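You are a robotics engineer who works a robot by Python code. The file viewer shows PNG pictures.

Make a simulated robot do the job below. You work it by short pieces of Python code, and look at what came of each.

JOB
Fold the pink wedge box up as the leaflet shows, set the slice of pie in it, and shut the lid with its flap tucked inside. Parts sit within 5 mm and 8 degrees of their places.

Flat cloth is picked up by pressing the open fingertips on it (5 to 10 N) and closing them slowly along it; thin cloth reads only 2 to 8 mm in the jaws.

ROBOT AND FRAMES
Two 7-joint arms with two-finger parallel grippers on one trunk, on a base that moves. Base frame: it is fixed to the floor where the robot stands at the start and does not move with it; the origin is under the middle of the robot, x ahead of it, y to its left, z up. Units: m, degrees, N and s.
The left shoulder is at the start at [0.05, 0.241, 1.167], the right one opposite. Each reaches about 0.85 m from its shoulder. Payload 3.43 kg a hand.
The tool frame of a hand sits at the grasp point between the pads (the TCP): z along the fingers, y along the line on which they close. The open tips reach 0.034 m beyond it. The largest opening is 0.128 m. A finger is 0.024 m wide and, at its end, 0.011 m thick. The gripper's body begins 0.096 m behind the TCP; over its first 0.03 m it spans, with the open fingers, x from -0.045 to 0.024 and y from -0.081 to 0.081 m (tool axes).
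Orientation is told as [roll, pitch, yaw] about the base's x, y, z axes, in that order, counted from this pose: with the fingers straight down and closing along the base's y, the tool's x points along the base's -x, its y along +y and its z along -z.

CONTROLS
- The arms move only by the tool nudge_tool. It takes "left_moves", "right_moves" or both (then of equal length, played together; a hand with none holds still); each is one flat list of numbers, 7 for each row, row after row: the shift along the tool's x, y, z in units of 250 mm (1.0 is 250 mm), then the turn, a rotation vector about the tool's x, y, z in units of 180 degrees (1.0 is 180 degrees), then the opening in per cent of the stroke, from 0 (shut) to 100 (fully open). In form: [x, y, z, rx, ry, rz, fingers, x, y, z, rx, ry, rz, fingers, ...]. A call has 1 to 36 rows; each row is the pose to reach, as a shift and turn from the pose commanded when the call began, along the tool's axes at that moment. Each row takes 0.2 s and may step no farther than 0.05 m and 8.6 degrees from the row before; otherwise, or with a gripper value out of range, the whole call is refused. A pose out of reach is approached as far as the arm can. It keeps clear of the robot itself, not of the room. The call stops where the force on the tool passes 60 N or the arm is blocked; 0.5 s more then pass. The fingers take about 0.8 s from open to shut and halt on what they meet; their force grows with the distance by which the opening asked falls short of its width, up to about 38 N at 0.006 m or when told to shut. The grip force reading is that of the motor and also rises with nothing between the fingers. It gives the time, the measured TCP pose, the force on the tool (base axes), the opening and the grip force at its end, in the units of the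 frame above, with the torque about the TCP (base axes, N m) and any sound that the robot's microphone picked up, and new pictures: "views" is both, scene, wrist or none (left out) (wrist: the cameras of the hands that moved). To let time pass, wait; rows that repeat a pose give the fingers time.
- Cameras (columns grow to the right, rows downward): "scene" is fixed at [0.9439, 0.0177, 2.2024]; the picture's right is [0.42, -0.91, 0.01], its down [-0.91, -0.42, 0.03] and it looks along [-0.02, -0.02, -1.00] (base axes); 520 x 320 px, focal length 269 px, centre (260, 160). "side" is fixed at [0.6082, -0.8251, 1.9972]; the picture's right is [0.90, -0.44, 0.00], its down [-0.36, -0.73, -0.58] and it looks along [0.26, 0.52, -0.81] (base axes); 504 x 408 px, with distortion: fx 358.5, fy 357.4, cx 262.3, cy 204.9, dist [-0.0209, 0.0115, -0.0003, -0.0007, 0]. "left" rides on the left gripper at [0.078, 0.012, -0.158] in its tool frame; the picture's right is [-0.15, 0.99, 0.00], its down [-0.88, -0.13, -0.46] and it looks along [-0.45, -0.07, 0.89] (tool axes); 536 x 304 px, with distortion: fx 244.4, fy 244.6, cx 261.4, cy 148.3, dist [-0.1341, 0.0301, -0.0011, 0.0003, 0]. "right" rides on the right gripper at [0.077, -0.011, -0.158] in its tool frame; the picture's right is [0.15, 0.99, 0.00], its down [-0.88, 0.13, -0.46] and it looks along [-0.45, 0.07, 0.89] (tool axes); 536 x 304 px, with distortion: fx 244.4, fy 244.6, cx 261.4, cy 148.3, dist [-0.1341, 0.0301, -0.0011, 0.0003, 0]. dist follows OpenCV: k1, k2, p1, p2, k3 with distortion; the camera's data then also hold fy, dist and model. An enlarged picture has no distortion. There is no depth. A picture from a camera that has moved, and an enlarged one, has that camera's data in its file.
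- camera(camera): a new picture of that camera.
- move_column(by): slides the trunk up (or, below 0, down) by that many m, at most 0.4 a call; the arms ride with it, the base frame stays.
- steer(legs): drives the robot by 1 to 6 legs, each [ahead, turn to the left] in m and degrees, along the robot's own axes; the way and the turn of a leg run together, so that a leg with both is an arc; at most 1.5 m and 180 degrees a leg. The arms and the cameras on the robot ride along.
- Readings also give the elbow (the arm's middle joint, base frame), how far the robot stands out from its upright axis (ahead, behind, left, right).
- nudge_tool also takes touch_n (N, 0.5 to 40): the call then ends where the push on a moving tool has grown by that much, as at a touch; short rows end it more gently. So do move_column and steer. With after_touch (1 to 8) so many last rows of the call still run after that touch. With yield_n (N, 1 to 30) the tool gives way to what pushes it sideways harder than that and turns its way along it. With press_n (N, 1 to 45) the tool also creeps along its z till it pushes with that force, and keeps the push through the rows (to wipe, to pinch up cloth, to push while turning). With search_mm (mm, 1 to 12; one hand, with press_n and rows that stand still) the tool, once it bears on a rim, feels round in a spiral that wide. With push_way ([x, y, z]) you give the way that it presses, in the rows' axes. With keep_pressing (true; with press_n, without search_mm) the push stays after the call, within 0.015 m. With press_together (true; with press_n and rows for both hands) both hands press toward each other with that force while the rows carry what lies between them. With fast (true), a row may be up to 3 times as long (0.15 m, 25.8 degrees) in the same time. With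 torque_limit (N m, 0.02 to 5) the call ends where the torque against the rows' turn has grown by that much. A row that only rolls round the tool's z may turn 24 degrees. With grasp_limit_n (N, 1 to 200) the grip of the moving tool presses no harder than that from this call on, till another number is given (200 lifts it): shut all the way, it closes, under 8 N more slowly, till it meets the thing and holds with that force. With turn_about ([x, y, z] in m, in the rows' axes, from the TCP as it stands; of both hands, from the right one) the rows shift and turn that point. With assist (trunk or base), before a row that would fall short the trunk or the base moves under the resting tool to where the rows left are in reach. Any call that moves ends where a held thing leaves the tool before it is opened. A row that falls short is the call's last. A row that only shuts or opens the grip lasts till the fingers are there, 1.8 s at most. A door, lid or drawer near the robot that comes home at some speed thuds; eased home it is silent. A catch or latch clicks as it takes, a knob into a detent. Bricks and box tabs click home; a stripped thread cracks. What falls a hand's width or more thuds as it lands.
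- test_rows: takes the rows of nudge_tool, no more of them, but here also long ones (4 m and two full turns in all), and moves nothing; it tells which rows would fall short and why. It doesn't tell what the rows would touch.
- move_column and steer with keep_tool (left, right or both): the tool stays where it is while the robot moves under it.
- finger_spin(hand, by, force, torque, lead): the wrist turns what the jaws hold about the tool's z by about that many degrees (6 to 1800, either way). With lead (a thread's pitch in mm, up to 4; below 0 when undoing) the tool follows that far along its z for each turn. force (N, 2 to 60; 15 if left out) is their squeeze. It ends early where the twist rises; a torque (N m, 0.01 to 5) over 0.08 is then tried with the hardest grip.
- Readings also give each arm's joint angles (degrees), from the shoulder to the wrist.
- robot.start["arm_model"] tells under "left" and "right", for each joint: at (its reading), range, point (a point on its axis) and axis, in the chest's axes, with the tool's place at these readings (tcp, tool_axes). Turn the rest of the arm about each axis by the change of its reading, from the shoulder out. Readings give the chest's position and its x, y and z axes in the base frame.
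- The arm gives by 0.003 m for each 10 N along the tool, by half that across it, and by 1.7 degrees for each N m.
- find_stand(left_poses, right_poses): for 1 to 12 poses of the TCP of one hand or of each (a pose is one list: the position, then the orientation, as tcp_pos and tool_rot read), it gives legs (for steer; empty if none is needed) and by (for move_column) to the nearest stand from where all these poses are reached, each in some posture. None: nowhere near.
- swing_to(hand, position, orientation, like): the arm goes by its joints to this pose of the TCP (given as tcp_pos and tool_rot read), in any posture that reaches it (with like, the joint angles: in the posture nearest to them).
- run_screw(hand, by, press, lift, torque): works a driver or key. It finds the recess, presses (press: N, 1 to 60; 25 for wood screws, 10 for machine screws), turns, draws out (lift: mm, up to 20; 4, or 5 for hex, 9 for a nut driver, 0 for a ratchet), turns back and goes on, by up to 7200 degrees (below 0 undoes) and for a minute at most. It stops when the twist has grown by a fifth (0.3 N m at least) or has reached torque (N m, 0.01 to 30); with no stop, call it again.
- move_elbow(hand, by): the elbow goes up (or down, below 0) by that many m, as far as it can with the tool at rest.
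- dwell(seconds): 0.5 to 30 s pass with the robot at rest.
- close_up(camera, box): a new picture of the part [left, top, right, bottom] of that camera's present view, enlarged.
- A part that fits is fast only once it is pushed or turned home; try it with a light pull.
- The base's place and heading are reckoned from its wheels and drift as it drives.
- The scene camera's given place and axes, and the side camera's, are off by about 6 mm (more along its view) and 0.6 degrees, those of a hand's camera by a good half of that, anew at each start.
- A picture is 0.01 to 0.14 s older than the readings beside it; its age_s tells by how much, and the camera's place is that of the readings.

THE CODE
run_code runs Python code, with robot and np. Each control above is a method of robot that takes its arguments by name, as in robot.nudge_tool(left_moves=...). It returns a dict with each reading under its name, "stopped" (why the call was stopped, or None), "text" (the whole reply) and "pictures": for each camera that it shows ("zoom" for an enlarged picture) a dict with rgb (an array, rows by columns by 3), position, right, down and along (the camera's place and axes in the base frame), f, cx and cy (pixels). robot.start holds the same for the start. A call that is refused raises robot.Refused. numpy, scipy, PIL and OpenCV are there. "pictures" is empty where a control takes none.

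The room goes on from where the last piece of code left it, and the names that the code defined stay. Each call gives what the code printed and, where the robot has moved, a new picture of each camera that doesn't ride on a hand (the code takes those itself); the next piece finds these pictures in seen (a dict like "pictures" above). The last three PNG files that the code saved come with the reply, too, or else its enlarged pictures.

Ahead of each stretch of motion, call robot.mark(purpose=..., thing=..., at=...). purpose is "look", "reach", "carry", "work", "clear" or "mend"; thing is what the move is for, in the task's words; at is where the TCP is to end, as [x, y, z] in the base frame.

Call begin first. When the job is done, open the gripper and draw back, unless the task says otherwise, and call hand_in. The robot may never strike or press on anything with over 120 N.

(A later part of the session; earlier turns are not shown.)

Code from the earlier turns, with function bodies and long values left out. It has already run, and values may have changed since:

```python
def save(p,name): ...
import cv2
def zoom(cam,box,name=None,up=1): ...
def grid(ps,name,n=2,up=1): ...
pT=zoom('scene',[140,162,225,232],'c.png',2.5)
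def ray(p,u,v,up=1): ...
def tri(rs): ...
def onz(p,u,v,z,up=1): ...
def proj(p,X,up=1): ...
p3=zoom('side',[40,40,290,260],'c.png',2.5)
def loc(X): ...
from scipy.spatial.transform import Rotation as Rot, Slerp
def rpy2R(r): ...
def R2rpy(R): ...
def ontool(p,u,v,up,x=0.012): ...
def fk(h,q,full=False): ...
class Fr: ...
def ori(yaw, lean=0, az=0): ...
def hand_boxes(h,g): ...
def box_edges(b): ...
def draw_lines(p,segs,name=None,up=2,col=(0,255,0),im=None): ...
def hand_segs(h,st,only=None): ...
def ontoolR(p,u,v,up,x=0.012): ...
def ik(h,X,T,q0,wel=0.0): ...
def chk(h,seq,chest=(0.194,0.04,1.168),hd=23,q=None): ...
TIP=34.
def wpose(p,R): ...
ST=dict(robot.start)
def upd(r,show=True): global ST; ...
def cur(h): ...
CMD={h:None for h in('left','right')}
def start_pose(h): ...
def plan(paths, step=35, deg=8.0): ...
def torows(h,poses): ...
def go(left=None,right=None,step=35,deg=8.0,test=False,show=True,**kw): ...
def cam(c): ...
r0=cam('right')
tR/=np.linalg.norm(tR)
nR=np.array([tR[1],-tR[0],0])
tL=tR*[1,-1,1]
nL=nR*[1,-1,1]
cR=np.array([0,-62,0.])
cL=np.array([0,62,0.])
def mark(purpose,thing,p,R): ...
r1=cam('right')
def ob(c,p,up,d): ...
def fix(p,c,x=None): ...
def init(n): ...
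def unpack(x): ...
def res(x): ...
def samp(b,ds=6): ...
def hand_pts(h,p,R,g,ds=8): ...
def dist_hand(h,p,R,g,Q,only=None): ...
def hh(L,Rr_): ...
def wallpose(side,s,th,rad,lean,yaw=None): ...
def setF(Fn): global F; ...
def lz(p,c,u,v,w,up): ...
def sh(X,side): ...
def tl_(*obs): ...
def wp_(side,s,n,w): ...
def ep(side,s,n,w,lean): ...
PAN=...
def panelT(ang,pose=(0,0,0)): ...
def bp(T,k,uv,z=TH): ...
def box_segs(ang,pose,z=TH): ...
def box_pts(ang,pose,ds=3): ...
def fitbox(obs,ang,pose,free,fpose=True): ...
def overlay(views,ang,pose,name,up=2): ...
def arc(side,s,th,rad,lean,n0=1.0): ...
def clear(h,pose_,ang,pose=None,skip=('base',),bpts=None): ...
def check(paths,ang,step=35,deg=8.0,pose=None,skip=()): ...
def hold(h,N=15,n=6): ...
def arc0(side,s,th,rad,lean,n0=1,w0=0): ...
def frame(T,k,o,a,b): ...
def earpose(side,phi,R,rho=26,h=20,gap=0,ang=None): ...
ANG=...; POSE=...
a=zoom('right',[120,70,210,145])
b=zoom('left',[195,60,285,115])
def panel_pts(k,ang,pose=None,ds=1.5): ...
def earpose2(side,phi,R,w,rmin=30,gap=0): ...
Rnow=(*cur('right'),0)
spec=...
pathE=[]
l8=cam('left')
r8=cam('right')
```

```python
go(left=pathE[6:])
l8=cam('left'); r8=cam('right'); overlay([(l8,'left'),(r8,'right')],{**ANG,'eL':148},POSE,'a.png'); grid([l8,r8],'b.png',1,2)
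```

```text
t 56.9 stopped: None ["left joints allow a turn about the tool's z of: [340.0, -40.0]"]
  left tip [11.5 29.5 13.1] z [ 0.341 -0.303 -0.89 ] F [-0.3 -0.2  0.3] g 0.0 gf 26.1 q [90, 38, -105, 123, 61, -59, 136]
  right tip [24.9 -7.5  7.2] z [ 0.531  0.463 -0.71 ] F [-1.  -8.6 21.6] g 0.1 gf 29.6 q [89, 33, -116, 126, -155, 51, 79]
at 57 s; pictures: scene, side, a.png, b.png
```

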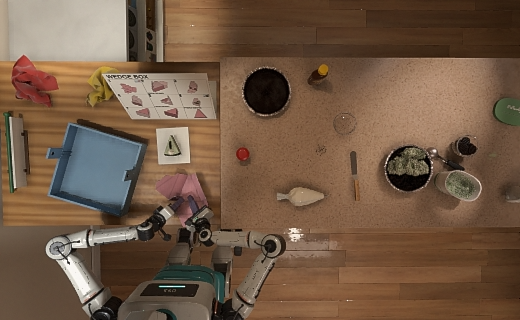

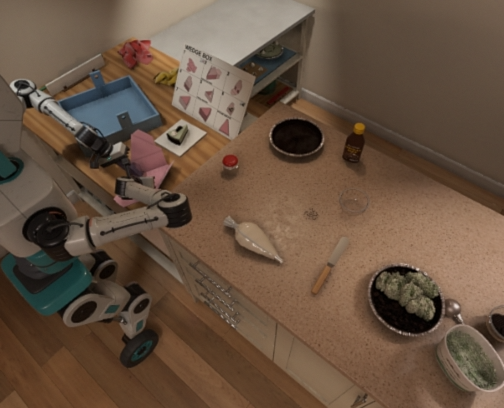

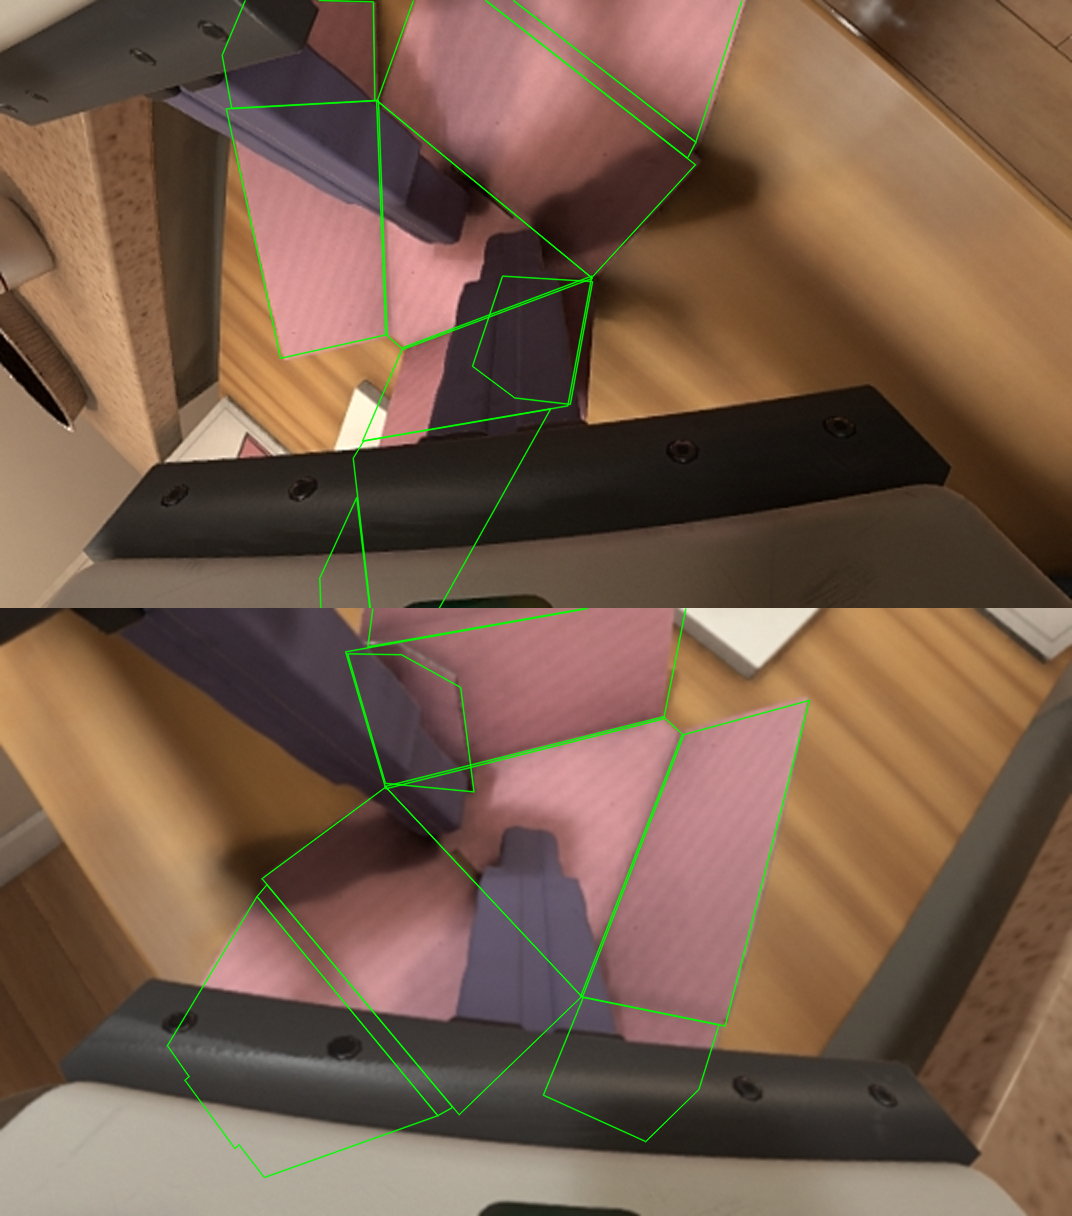

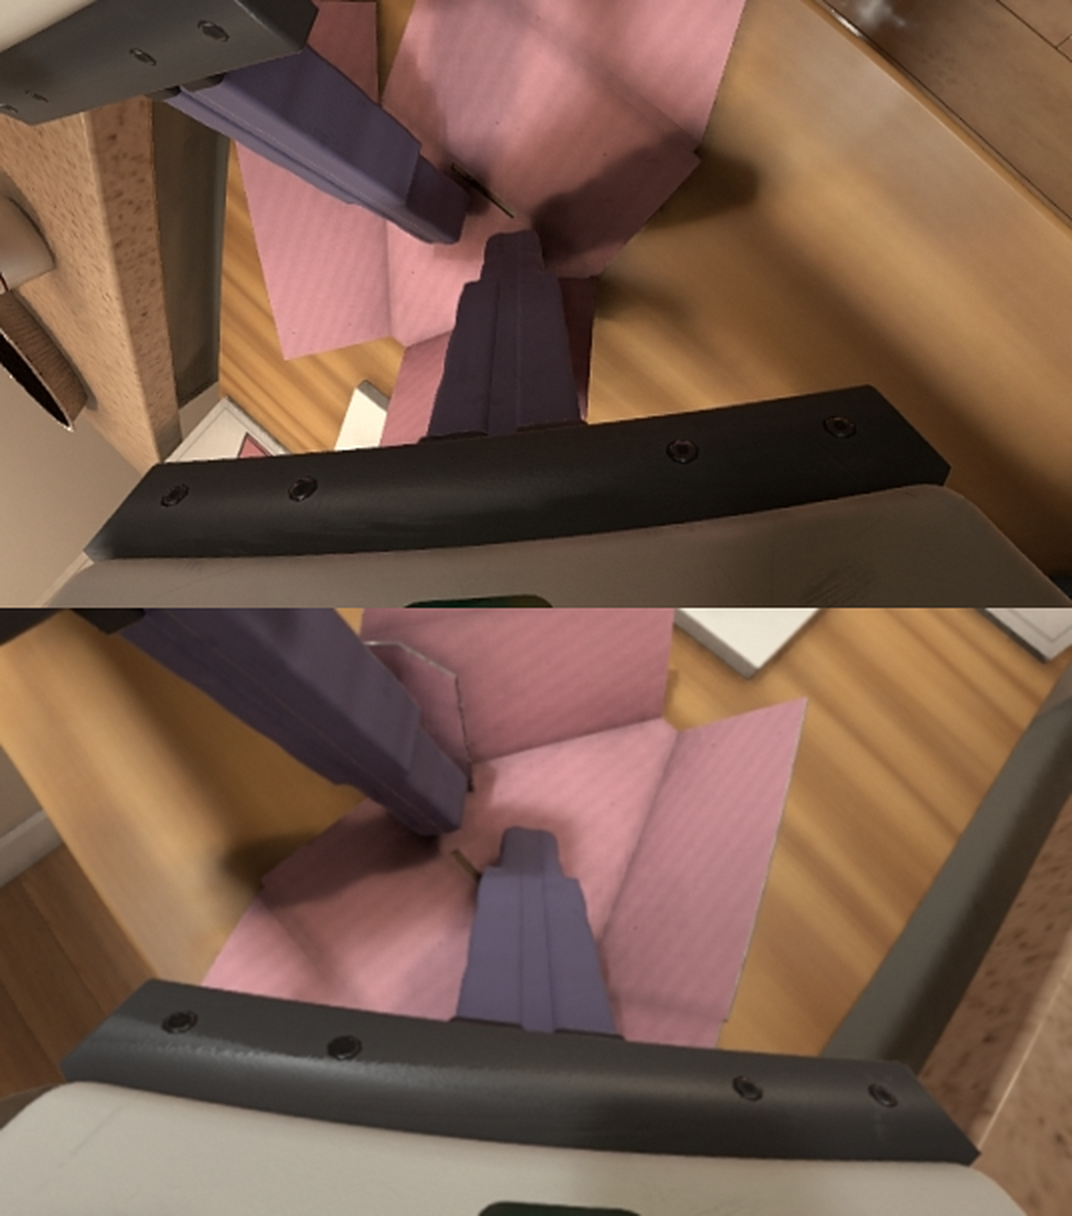

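```python
print('counter',tl_((pT,'scene',1090,760,2.5),(p3,'side',538,803,2.5)),tl_((r1,'right',131,162,2.5),(r0,'right',424,55,2.5)))
ANG.update(L=61,eL=75)
def ori2(yaw,back,right):
    return Rot.from_euler('y',-back,degrees=True).as_matrix()@ori(yaw,right,-90)
for yaw,lean,az,u in [(90,10,15,96),(100,10,15,96),(80,10,15,96),(90,12,30,96)]:
    RLn=ori(yaw,lean,az); Ln=(np.array([u,-2.3,1.5]),RLn,0)
    print(yaw,lean,az,[clear('left',Ln,{**ANG,'L':t,'R':85})[0] for t in (62,72)],[hh(Ln,(np.array(p),ori2(-90,b,35),g)) for p,b,g in [((5,0,25),0,8),((12,0,30),5,22),((22,0,45),15,42),((22,0,62),40,52)]])
RLn=ori(92,11,20); pLn=np.array([96,-2.3,1.5])
chk('left',[('nose',pLn,RLn)],chest=np.array(ST['chest position']),q=ST['left_joint angles'])
A0=dict(ANG); ANG['R']=70
specR=[(0,ori(-62,29,-80),7,3),(15,ori(-60,27,-88),7,0),(30,ori(-58,25,-98),7.5,0),(45,ori(-56,24,-108),8.5,0),(60,ori(-54,24,-118),10,0),(75,ori(-52,24,-126),11,0),(90,ori(-50,24,-132),12,0),(105,ori(-50,24,-136),12,0),(120,ori(-50,24,-140),11,0),(135,ori(-50,24,-143),11,0),(150,ori(-50,24,-145),11,0)]
pathER=[]
for phi,R,w,gap in specR:
    q,c_=earpose2('R',phi,R,w,np.interp(phi,[0,80,150],[30,28,20]),gap); pathER.append(q); print(phi,q[0].round(0),c_,clear('right',q,{**ANG,'eR':phi},skip=('eR',))[:2],hh((pLn,RLn,0),q))
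ANG=A0
```

```text
counter (array([-111.1874, -173.5964,   76.1066]), array([1., 1.])) (array([-114.8977, -173.8538,   68.2354]), array([0.3, 0.3]))
90 10 15 [(5.3, 'tipm', 'R'), (5.2, 'blk', 'flap')] [(18.7, 'body', 'cam'), (25.5, 'body', 'cam'), (23.5, 'finp', 'body'), (28.4, 'finp', 'body')]
100 10 15 [(4.7, 'tipm', 'L'), (3.8, 'blk', 'flap')] [(19.4, 'body', 'body'), (19.9, 'body', 'body'), (19.5, 'finp', 'body'), (29.6, 'finp', 'body')]
80 10 15 [(4.0, 'finm', 'R'), (4.0, 'finm', 'R')] [(1.0, 'body', 'cam'), (8.2, 'body', 'cam'), (21.1, 'body', 'cam'), (27.1, 'finp', 'body')]
90 12 30 [(5.2, 'tipm', 'L'), (-2.3, 'blk', 'flap')] [(21.7, 'body', 'cam'), (28.8, 'body', 'cam'), (31.0, 'finp', 'body'), (31.1, 'finp', 'body')]
left nose [ 84.   4. -90.  52.  95. -90. 140.] err 0.0 elbow [-70. 224. 289.] wrist [144.  15. 267.]
0 [ -27. -100.    7.] (32, 17) [(24.6, 'tipp', 'B'), (32.0, 'tipp', 'R')] (71.8, 'body', 'cam')
15 [-36. -90.   7.] (39, 12) [(16.8, 'tipp', 'B'), (26.9, 'tipm', 'strip')] (82.6, 'body', 'body')
30 [-42. -75.   8.] (41, 8) [(8.7, 'tipm', 'B'), (12.1, 'tipm', 'strip')] (75.2, 'body', 'body')
45 [-41. -61.   8.] (41, 5) [(4.0, 'tipm', 'B'), (9.3, 'tipm', 'strip')] (71.6, 'body', 'body')
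60 [-36. -51.  10.] (41, 4) [(3.2, 'tipm', 'B'), (13.1, 'tipm', 'strip')] (67.6, 'body', 'body')
75 [-30. -42.  11.] (35, 4) [(4.7, 'tipm', 'B'), (18.8, 'tipm', 'strip')] (60.3, 'body', 'body')
90 [-25. -34.  12.] (34, 6) [(6.3, 'tipm', 'B'), (19.1, 'tipp', 'base')] (53.4, 'body', 'body')
105 [-17. -29.  12.] (37, 5) [(6.6, 'tipm', 'B'), (15.2, 'tipp', 'base')] (45.1, 'body', 'body')
120 [ -6. -26.  11.] (39, 6) [(5.8, 'tipm', 'B'), (9.3, 'tipm', 'base')] (35.7, 'body', 'body')
135 [  4. -28.  11.] (40, 7) [(5.7, 'tipm', 'B'), (6.0, 'tipm', 'base')] (29.0, 'body', 'body')
150 [ 13. -34.  11.] (39, 10) [(5.6, 'tipm', 'B'), (5.7, 'tipm', 'base')] (25.5, 'body', 'body')
at 57 s; pictures: none, as the robot has not moved
```

```python
RLn=ori(92,11,15)
Lp=[((24,24,42),ori(42,27,135),0),((45,16,60),ori(48,22,122),0),((72,5,55),ori(62,13,95),0),((92,-1,35),ori(78,9,45),0),((96,-2.3,8),RLn,0)]
pRc,RRc=CMD['right']
Rp=[(pRc,RRc,0),(pRc+[-3,-2,24],ori(-130,42,-135),0),((-30,-35,24),ori(-108,36,-122),0),((-62,-76,18),ori(-85,31,-102),0),((-50,-112,10),ori(-64,29,-82),0)]
check({'left':Lp,'right':Rp},ANG)
t=go(Lp,Rp,test=True)
```

```text
0 ('left', (15.2, 'finp', 'eL')) ('right', (-5.2, 'tipm', 'base')) (27.6, 'tipm', 'tipm')
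1 ('left', (29.3, 'tipp', 'L')) ('right', (2.4, 'tipm', 'base')) (27.5, 'tipm', 'tipp')
2 ('left', (33.7, 'tipp', 'L')) ('right', (14.0, 'tipm', 'base')) (14.9, 'cam', 'cam')
3 ('left', (33.4, 'tipp', 'L')) ('right', (14.1, 'tipm', 'B')) (19.5, 'cam', 'cam')
4 ('left', (33.3, 'tipp', 'L')) ('right', (14.4, 'tipm', 'B')) (29.9, 'cam', 'cam')
5 ('left', (33.4, 'tipp', 'L')) ('right', (14.8, 'tipm', 'B')) (52.5, 'cam', 'cam')
6 ('left', (30.7, 'tipp', 'L')) ('right', (13.1, 'tipm', 'B')) (80.4, 'cam', 'cam')
7 ('left', (26.5, 'tipm', 'L')) ('right', (12.6, 'tipm', 'B')) (99.5, 'body', 'cam')
8 ('left', (21.8, 'tipm', 'L')) ('right', (18.9, 'tipp', 'eR')) (103.9, 'body', 'cam')
9 ('left', (16.8, 'tipm', 'L')) ('right', (15.4, 'tipp', 'eR')) (99.8, 'body', 'cam')
10 ('left', (11.9, 'tipm', 'L')) ('right', (15.0, 'tipp', 'eR')) (98.1, 'body', 'cam')
11 ('left', (4.8, 'tipm', 'base')) ('right', (16.8, 'tipp', 'eR')) (99.3, 'body', 'cam')
12 rows: every row is in reach
at 57 s; pictures: scene, side
```

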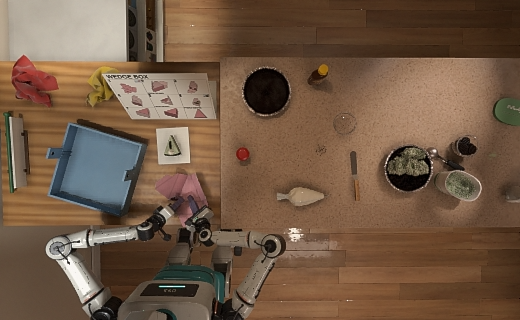

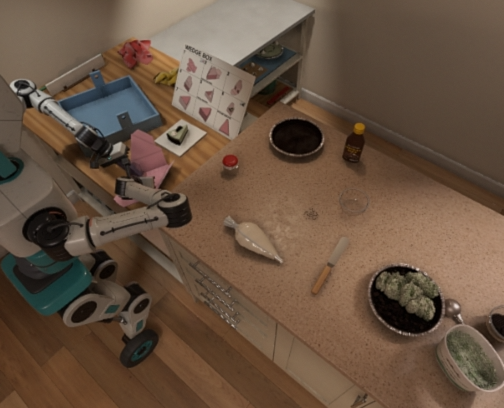

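```python
Lp=[((22,22,34),ori(42,27,135),0),((40,14,55),ori(42,27,130),0),((52,12,58),ori(46,23,122),0),((72,5,55),ori(62,13,95),0),((92,-1,35),ori(78,9,45),0),((96,-2.3,8),RLn,0)]
Rp=[(pRc,RRc,0)]+Rp
mark('reach','floor of the box',pLn,RLn)
go(Lp,Rp)
print(cur('left')[0]-CMD['left'][0],cur('right')[0]-CMD['right'][0])
l9=cam('left'); r9=cam('right'); s9=zoom('scene',[150,168,220,228]); overlay([(l9,'left'),(r9,'right')],ANG,POSE,'a.png'); overlay([(s9,'scene')],ANG,POSE,'b.png')
```

```text
t 59.9 stopped: None ["left joints allow a turn about the tool's z of: [310.0, -30.0]", "right joints allow a turn about the tool's z of: [250.0, -110.0]"]
  left tip [96.8 -3.1  7.7] z [-0.185 -0.052 -0.981] F [0.  0.5 1.1] g 0.0 gf 26.8 q [90, 2, -102, 51, 108, -86, 139]
  right tip [ -49.3 -111.8    4.9] z [-0.073  0.477 -0.876] F [-0.1  0.6  0.3] g 0.1 gf 29.4 q [103, 49, -122, 116, -69, 44, -64]
[ 0.7755 -0.8296 -0.2634] [ 0.7323  0.2402 -5.0704]
at 60 s; pictures: scene, side, a.png, b.png
```

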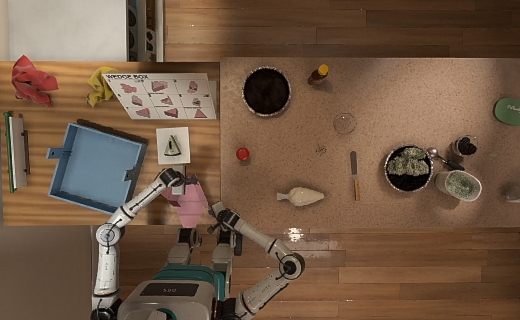

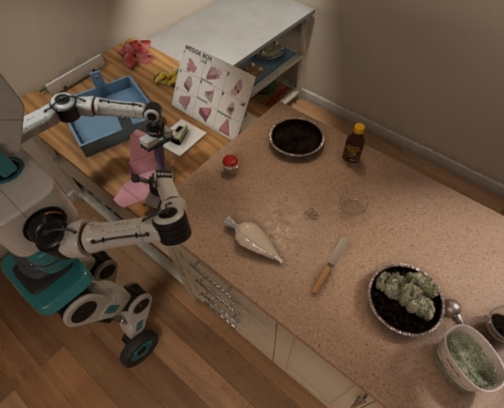

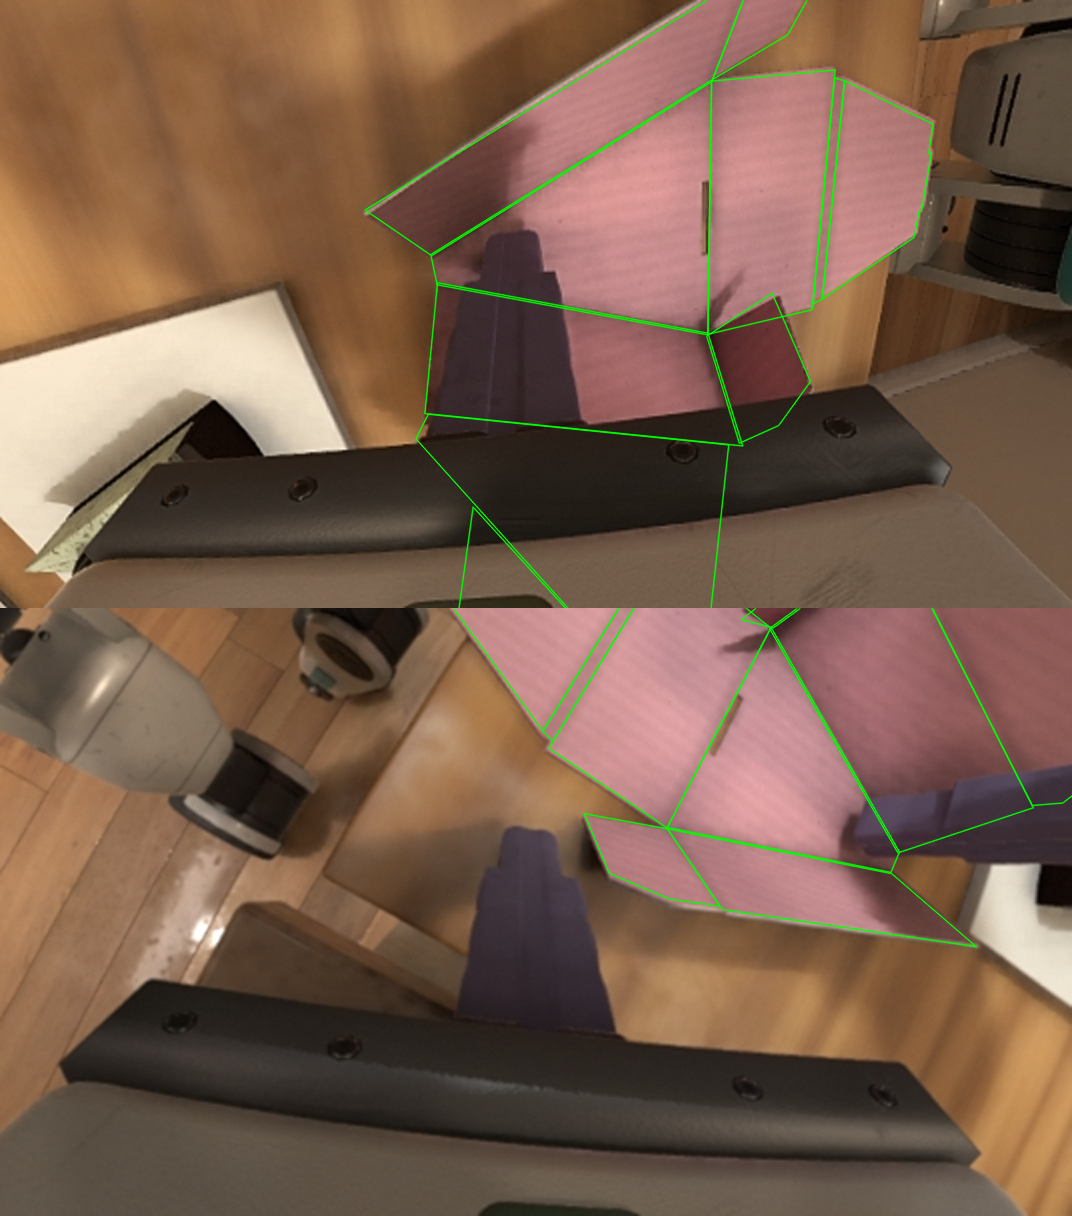

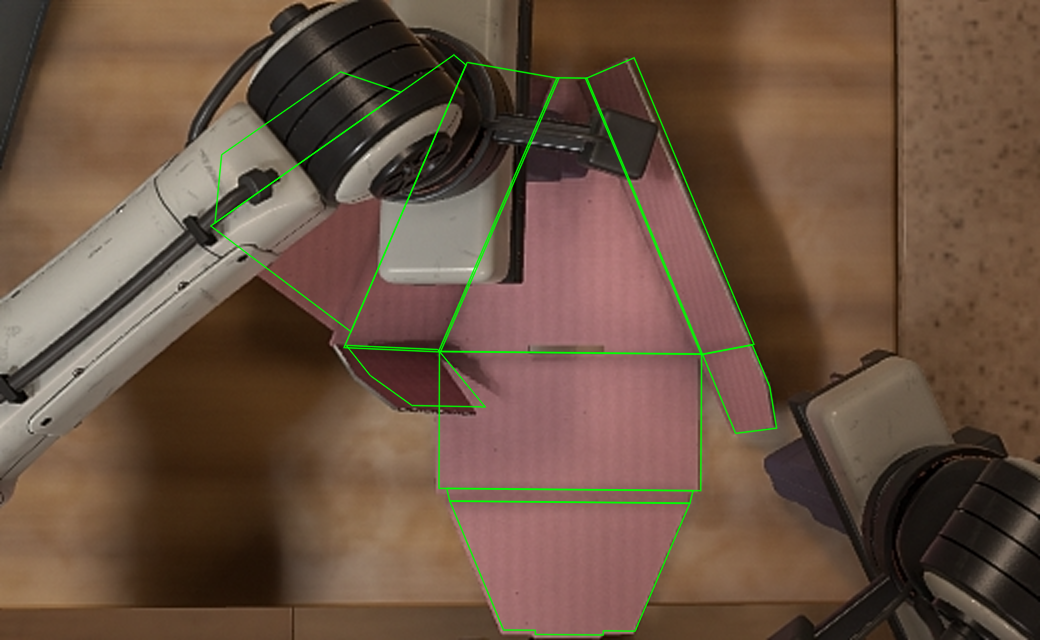

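```python
def sync(h): CMD[h]=(cur(h)[0],CMD[h][1] if CMD[h] is not None else cur(h)[1])
ANG.update(L=57,eL=71)
mark('work','hold the floor of the box down',pLn,RLn)
hold('left',12,5); sync('right')
mark('work','fold the right ear in',*pathER[-1][:2])
go(right=[((-32,-108,7),ori(-62,30,-78),0)]+pathER[:6])
l9=cam('left'); r9=cam('right'); overlay([(l9,'left'),(r9,'right')],{**ANG,'R':70,'eR':75},POSE,'a.png')
```

```text
t 61.2 stopped: None ["left joints allow a turn about the tool's z of: [310.0, -30.0]"]
  left tip [97.  -2.6 -0.7] z [-0.184 -0.048 -0.982] F [-1.9  0.8 14.4] g 0.0 gf 26.4 q [89, 2, -102, 50, 107, -85, 138]
  right tip [ -48.9 -110.8    4.1] z [-0.073  0.476 -0.876] F [ 0.2 -0.2  0. ] g 0.1 gf 29.4 q [103, 49, -122, 116, -69, 44, -64]
t 63.5 stopped: None ["right joints allow a turn about the tool's z of: [210.0, -170.0]"]
  left tip [97.4 -2.7 -0.6] z [-0.182 -0.048 -0.982] F [-1.5  0.8 10.8] g 0.0 gf 26.3 q [89, 2, -102, 50, 107, -85, 138]
  right tip [-30.5 -42.4  11. ] z [ 0.237  0.332 -0.913] F [-1.   0.3  0.6] g 0.1 gf 29.2 q [108, 30, -123, 125, -110, 44, -25]
at 64 s; pictures: scene, side, a.png
```

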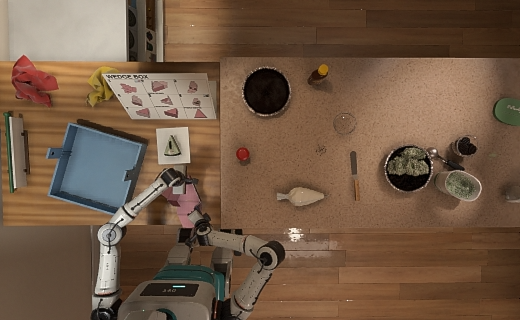

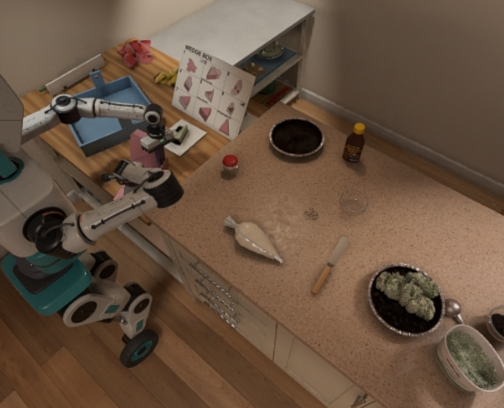

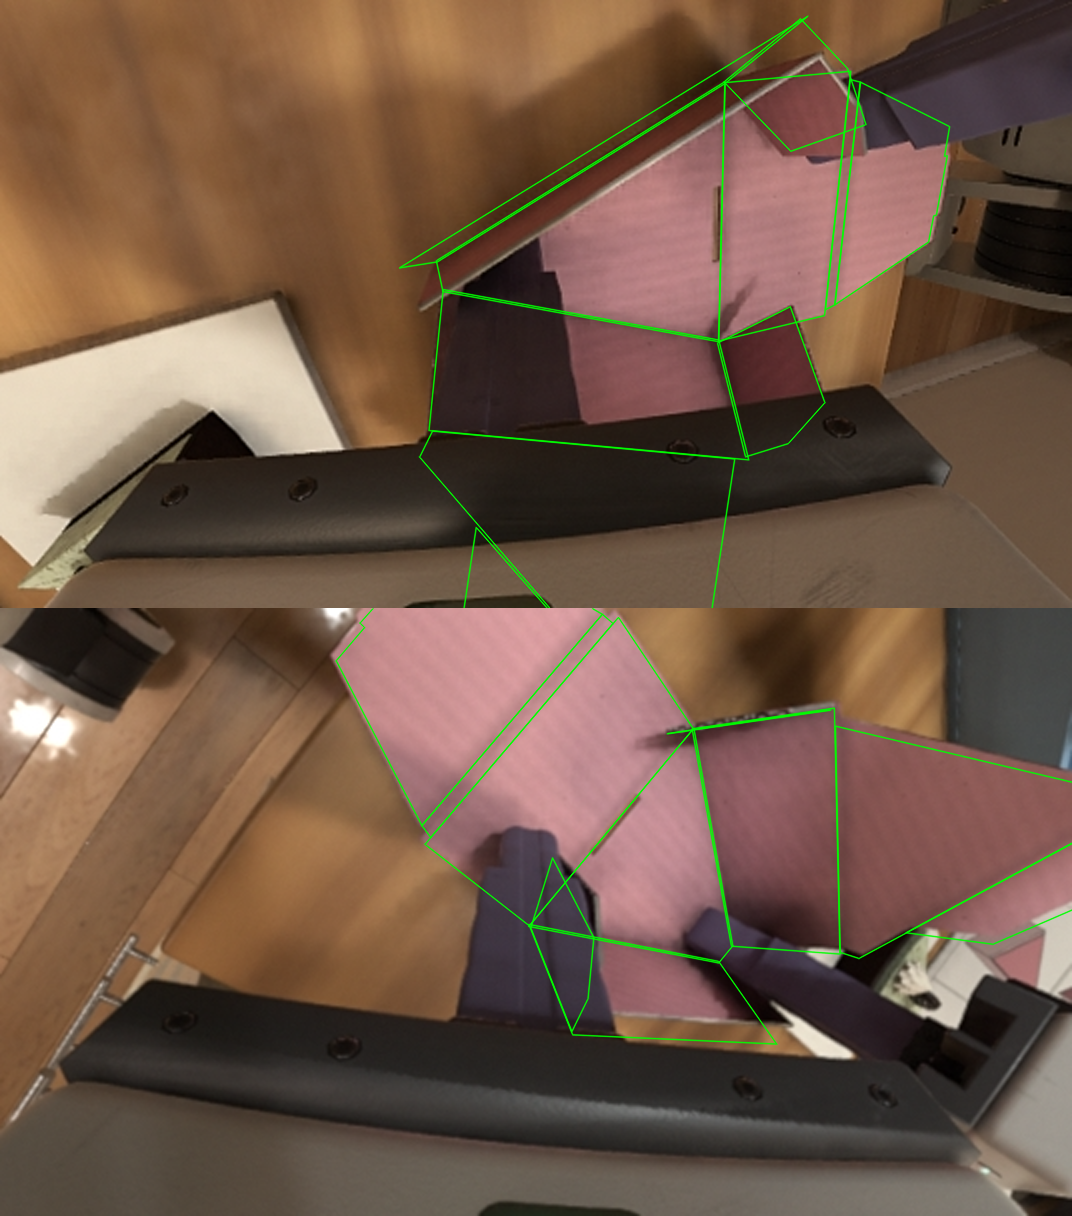

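```python
go(right=pathER[6:])
l9=cam('left')
mark('reach','overhanging end of the back flap',(-120,-45,14),ori2(-90,8,32))
go(right=[((6,-24,13),ori(-52,24,-142),0),((-14,-13,15),ori(-58,25,-135),0),((-55,-18,16),ori(-72,28,-120),0),((-120,-45,15),ori2(-90,8,32),0)])
l10=cam('left'); r10=cam('right'); overlay([(l9,'left')],{**ANG,'R':70,'eR':150},POSE,'a.png'); overlay([(l10,'left'),(r10,'right')],{**ANG,'R':62,'eR':73},POSE,'b.png'); s10=zoom('scene',[160,180,230,240],'c.png',2)
```

```text
t 64.9 stopped: None ["right joints allow a turn about the tool's z of: [260.0, -160.0]"]
  left tip [97.4 -2.7 -0.6] z [-0.182 -0.048 -0.982] F [-0.8  1.3 11.9] g 0.0 gf 26.7 q [89, 2, -102, 50, 107, -85, 138]
  right tip [ 13.4 -34.   11.6] z [ 0.324  0.239 -0.915] F [-1.2  0.1  0.3] g 0.1 gf 29.5 q [109, 22, -123, 118, -110, 48, -25]
t 67.1 stopped: None ["right joints allow a turn about the tool's z of: [180.0, -220.0]"]
  left tip [97.5 -2.8 -0.6] z [-0.182 -0.05  -0.982] F [-1.4  0.9 12. ] g 0.0 gf 26.8 q [89, 2, -102, 50, 107, -85, 138]
  right tip [-121.5  -47.3   16.4] z [ 0.112  0.527 -0.842] F [-0.2  0.8  0.1] g 0.1 gf 29.7 q [98, 47, -119, 140, -117, 40, 10]
at 67 s; pictures: scene, side, a.png, b.png, c.png
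```

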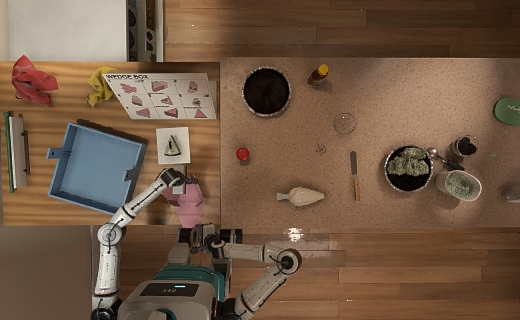

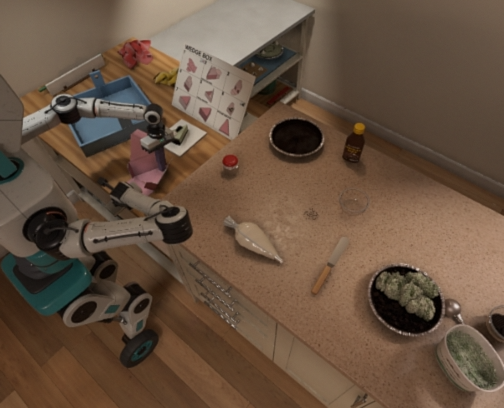

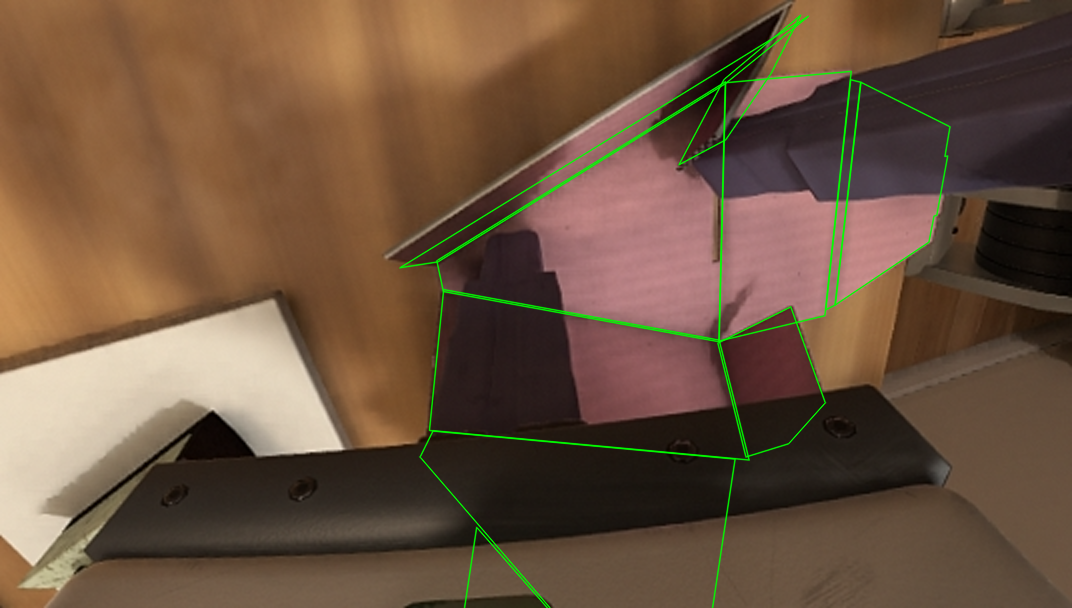

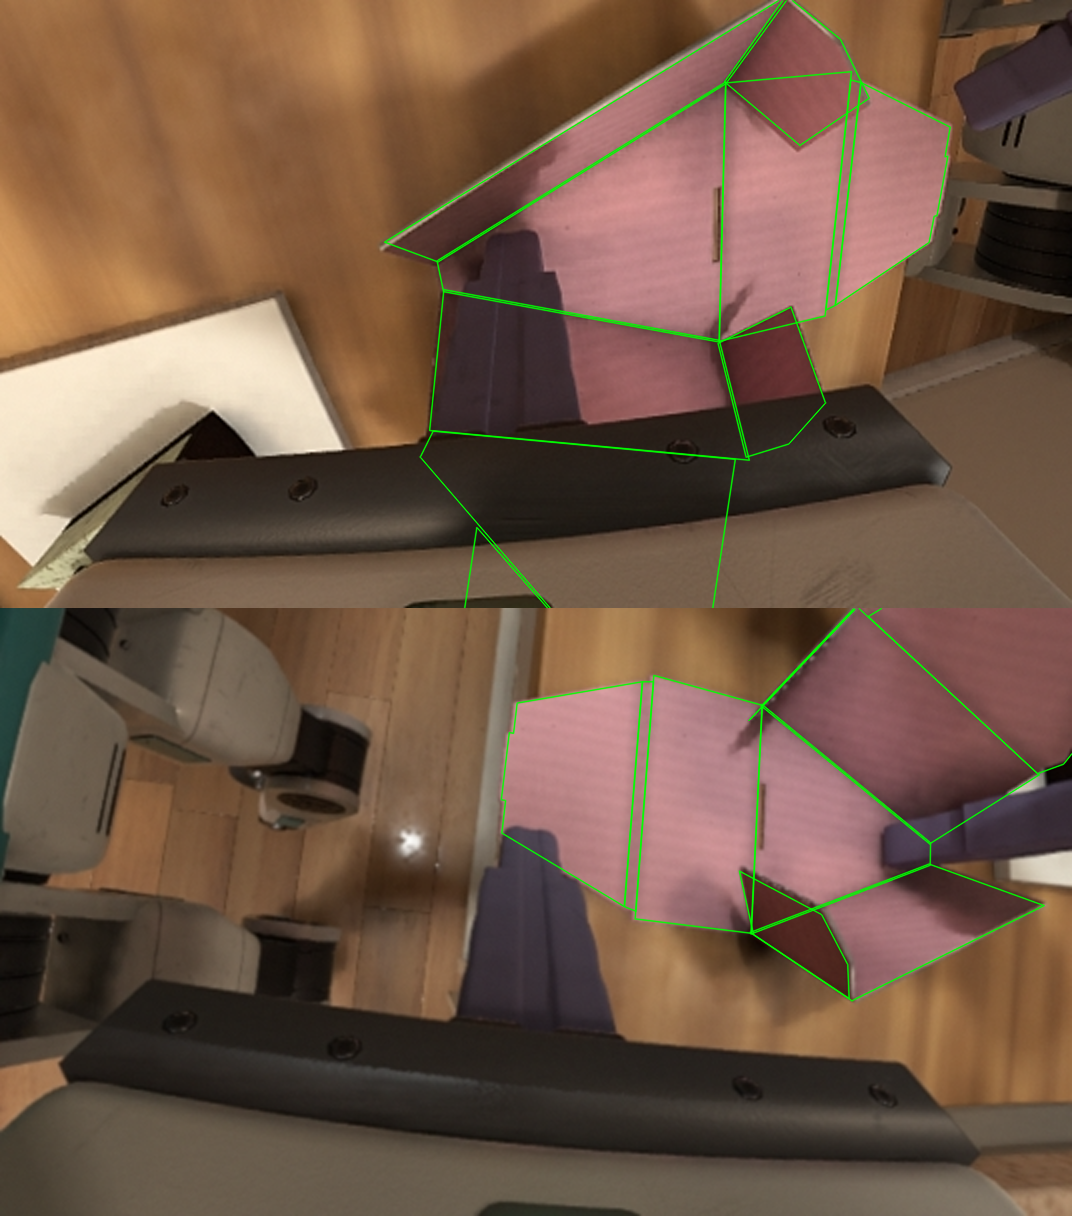

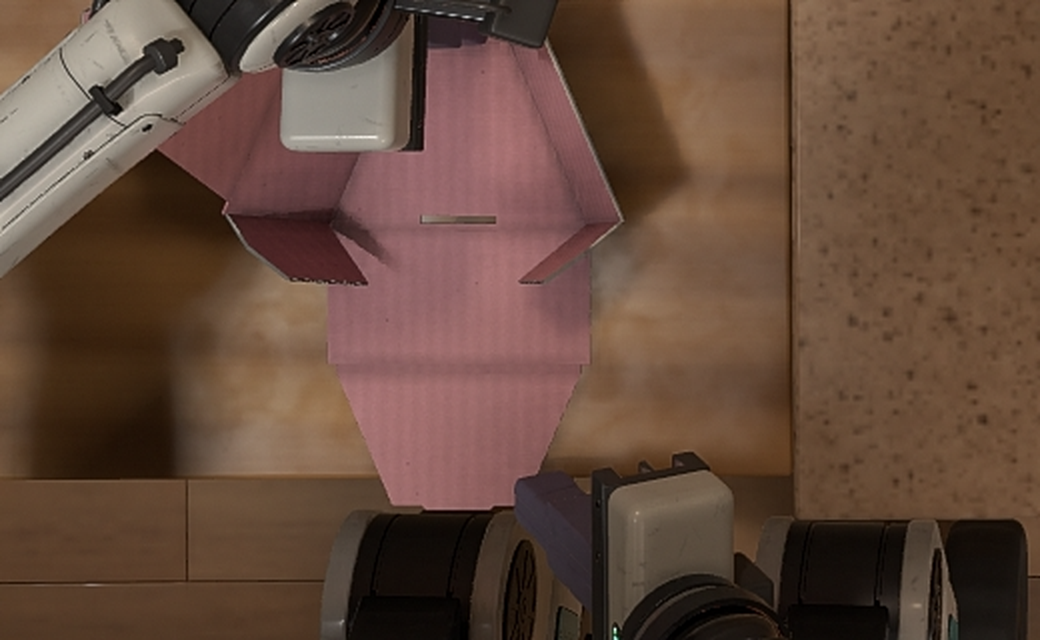

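```python
ANG.update(R=62,eR=73)
print('table edge',lz(r10,'right',543,640-608,0,2),lz(s10,'scene',300,477,0,2),lz(s10,'scene',750,474,0,2),lz(l10,'left',936,80,0,2),lz(s10,'scene',392,504,1.8,2))
def backang(B,psi): return {**ANG,'B':B,'strip':psi/2,'in':psi/2}
def edgepose(B,psi,r,d,back,right=40,g=0):
    T=panelT(backang(B,psi),POSE); X=bp(T,'in',(-71-r,-(56.5-25.5*r/61.2)),0); R=ori2(-90,back,right)
    return (X-R@np.array([12,g/2+11,-2-d]),R,g)
ENV={'counter':np.array([(u,v,w) for u in np.arange(-114,300,5.) for v,w in [(-173,74),(-180,74),(-190,74),(-205,74),(-220,74),(-250,74),(-173,60),(-173,45)]]),
     'table':np.array([(u,v,w) for v in np.arange(-160,60,3.) for u,w in [(-116,0),(-116,-6),(-116,-12),(-116,-20),(-116,-28),(-110,0),(-100,0),(-90,0),(-80,0)]])}
def envc(h,q): return [(dist_hand(h,np.array(q[0],float),q[1],q[2],Q),k) for k,Q in ENV.items()]
q0=edgepose(0,0,53.5,14,8); Rb=q0[1]
pathB=[(q0[0]+[-3,-24,22],ori2(-90,8,37),0),(q0[0]+[0,-5,-1],Rb,0),q0]+[edgepose(*a) for a in [(5,2,53.5,14,8),(10,4,53.5,14,8),(14,6,53.5,14,9),(20,9,45,17,12),(27,12,38,21,16),(35,15,33,26,20),(44,18,30,32,25)]]
for q in pathB: print(q[0].round(1),envc('right',q))
go(right=pathB,test=True)
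```

```text
table edge [-121.7426   61.7697    0.    ] [-120.3469   71.6352    0.    ] [-114.1156 -140.8141    0.    ] [-117.2837  -59.4359    0.    ] [-131.7429   27.5754    1.8   ]
[-133.1  -62.4    0.7] [((18.5, 'blk'), 'counter'), ((5.8, 'tipp'), 'table')]
[-130.1  -43.4  -22.3] [((5.5, 'blk'), 'counter'), ((2.7, 'tipp'), 'table')]
[-130.1  -38.4  -21.3] [((7.2, 'blk'), 'counter'), ((3.0, 'tipp'), 'table')]
[-129.5  -38.4   -8.5] [((6.9, 'blk'), 'counter'), ((2.4, 'tipp'), 'table')]
[-127.6  -38.4    4.2] [((14.3, 'blk'), 'counter'), ((0.4, 'tipp'), 'table')]
[-124.6  -38.4   14.4] [((23.7, 'blk'), 'counter'), ((8.0, 'tipp'), 'table')]
[-109.9  -39.8   22.6] [((29.3, 'blk'), 'counter'), ((13.1, 'tipm'), 'table')]
[-94.  -39.9  29.5] [((32.1, 'blk'), 'counter'), ((19.3, 'tipm'), 'table')]
[-77.3 -38.6  35.8] [((32.1, 'blk'), 'counter'), ((25.4, 'tipm'), 'table')]
[-58.3 -35.8  41.7] [((32.2, 'blk'), 'counter'), ((34.0, 'tipm'), 'table')]
10 rows: every row is in reach
at 67 s; pictures: scene, side
```

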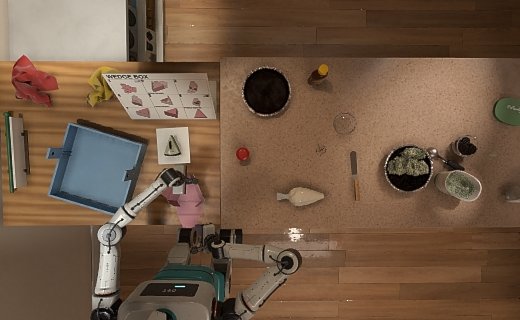

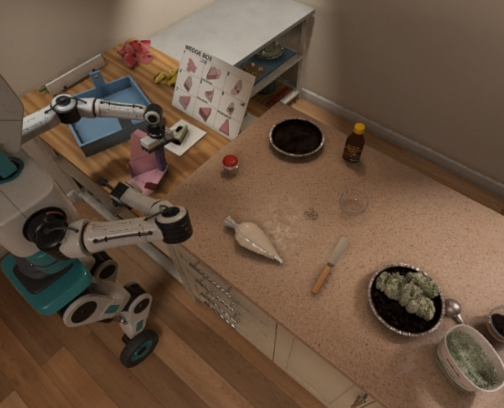

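```python
ENV['table'][:,0]-=1.7
q0=edgepose(0,0,55,11.5,10); Rb=q0[1]
sync('right')
pathB=[((-133,-57,12),ori2(-90,9,35),0),(q0[0]+[-3,-19,14],ori2(-90,10,38),0),(q0[0]+[-1,-9,0],Rb,0),(q0[0]+[0,0,-1],Rb,0)]
for q in pathB: print(np.round(q[0],1),envc('right',q),clear('right',q,ANG)[0])
mark('reach','overhanging end of the back flap',*q0[:2])
go(right=pathB)
a=zoom('right',[215,80,325,145]); b=zoom('left',[440,25,536,85]); grid([a,b],'a.png',1,1.7)
```

```text
[-133  -57   12] [((33.4, 'blk'), 'counter'), ((7.9, 'tipp'), 'table')] (20.2, 'tipp', 'in')
[-134.2  -58.4   -5.7] [((15.7, 'blk'), 'counter'), ((5.0, 'tipp'), 'table')] (10.3, 'tipp', 'in')
[-132.2  -48.4  -19.7] [((11.6, 'blk'), 'counter'), ((3.7, 'tipp'), 'table')] (7.4, 'tipp', 'in')
[-131.2  -39.4  -20.7] [((10.8, 'blk'), 'counter'), ((2.4, 'tipp'), 'table')] (1.5, 'tipp', 'in')
t 68.4 stopped: None ["right joints allow a turn about the tool's z of: [230.0, -220.0]"]
  left tip [97.6 -2.8 -0.6] z [-0.181 -0.048 -0.982] F [-0.2  1.6 12.8] g 0.0 gf 26.5 q [89, 2, -102, 50, 107, -85, 138]
  right tip [-131.2  -37.   -20.5] z [ 0.123  0.643 -0.756] F [-2.6 -2.8  0.5] g 0.1 gf 30.0 q [85, 52, -120, 137, -134, 31, 9]
at 68 s; pictures: scene, side, a.png
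```

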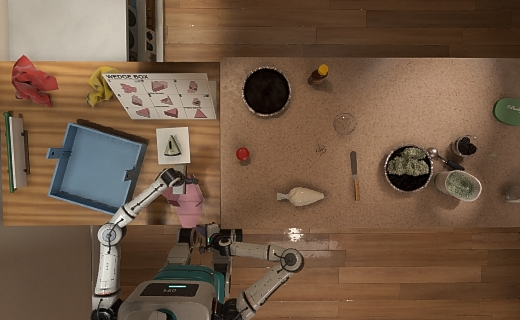

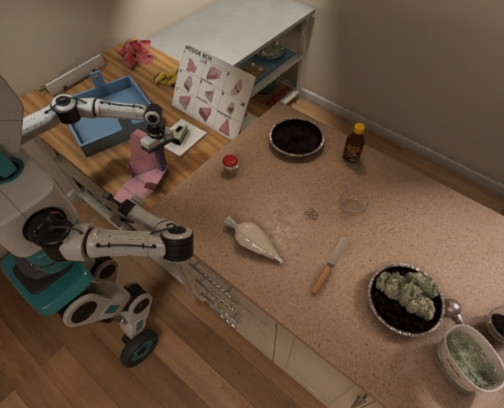

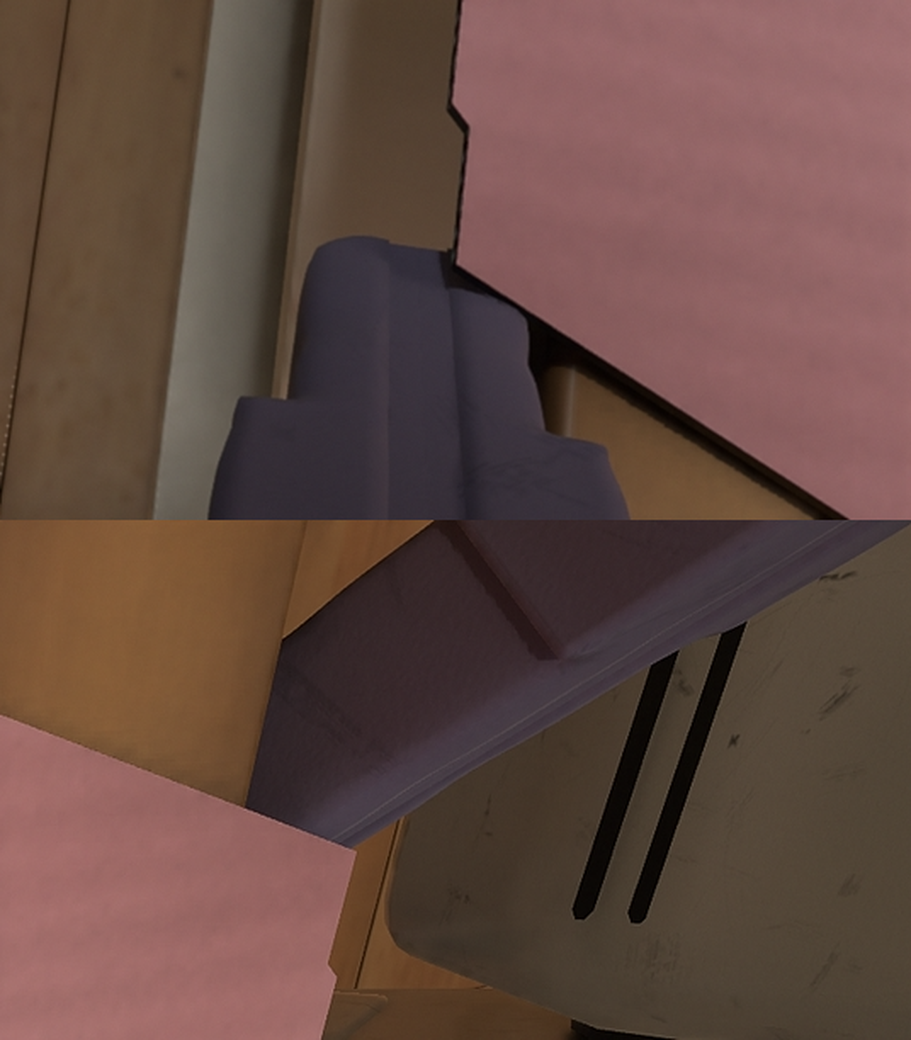

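```python
pathB=[((-133,-39,-8),Rb,0),((-132,-38.5,5),Rb,0)]+[edgepose(*a) for a in [(14,6,53.5,15,10),(20,9,45,18,12),(27,12,38,22,16),(35,15,33,26,20),(44,18,30,32,25)]]
mark('work','fold the back wall up',*pathB[-1][:2])
go(right=pathB)
l11=cam('left'); r11=cam('right'); overlay([(l11,'left'),(r11,'right')],backang(44,18),POSE,'a.png')
```

```text
t 70.3 stopped: None ["right joints allow a turn about the tool's z of: [240.0, -210.0]"]
  left tip [97.8 -3.3 -0.8] z [-0.181 -0.048 -0.982] F [ 0.4  0.2 10.7] g 0.0 gf 26.6 q [89, 2, -102, 50, 107, -85, 138]
  right tip [-56.7 -34.1  42.7] z [ 0.318  0.638 -0.701] F [-0.8 -0.3  0.3] g 0.1 gf 29.6 q [93, 52, -116, 138, -138, 34, 9]
at 70 s; pictures: scene, side, a.png
```

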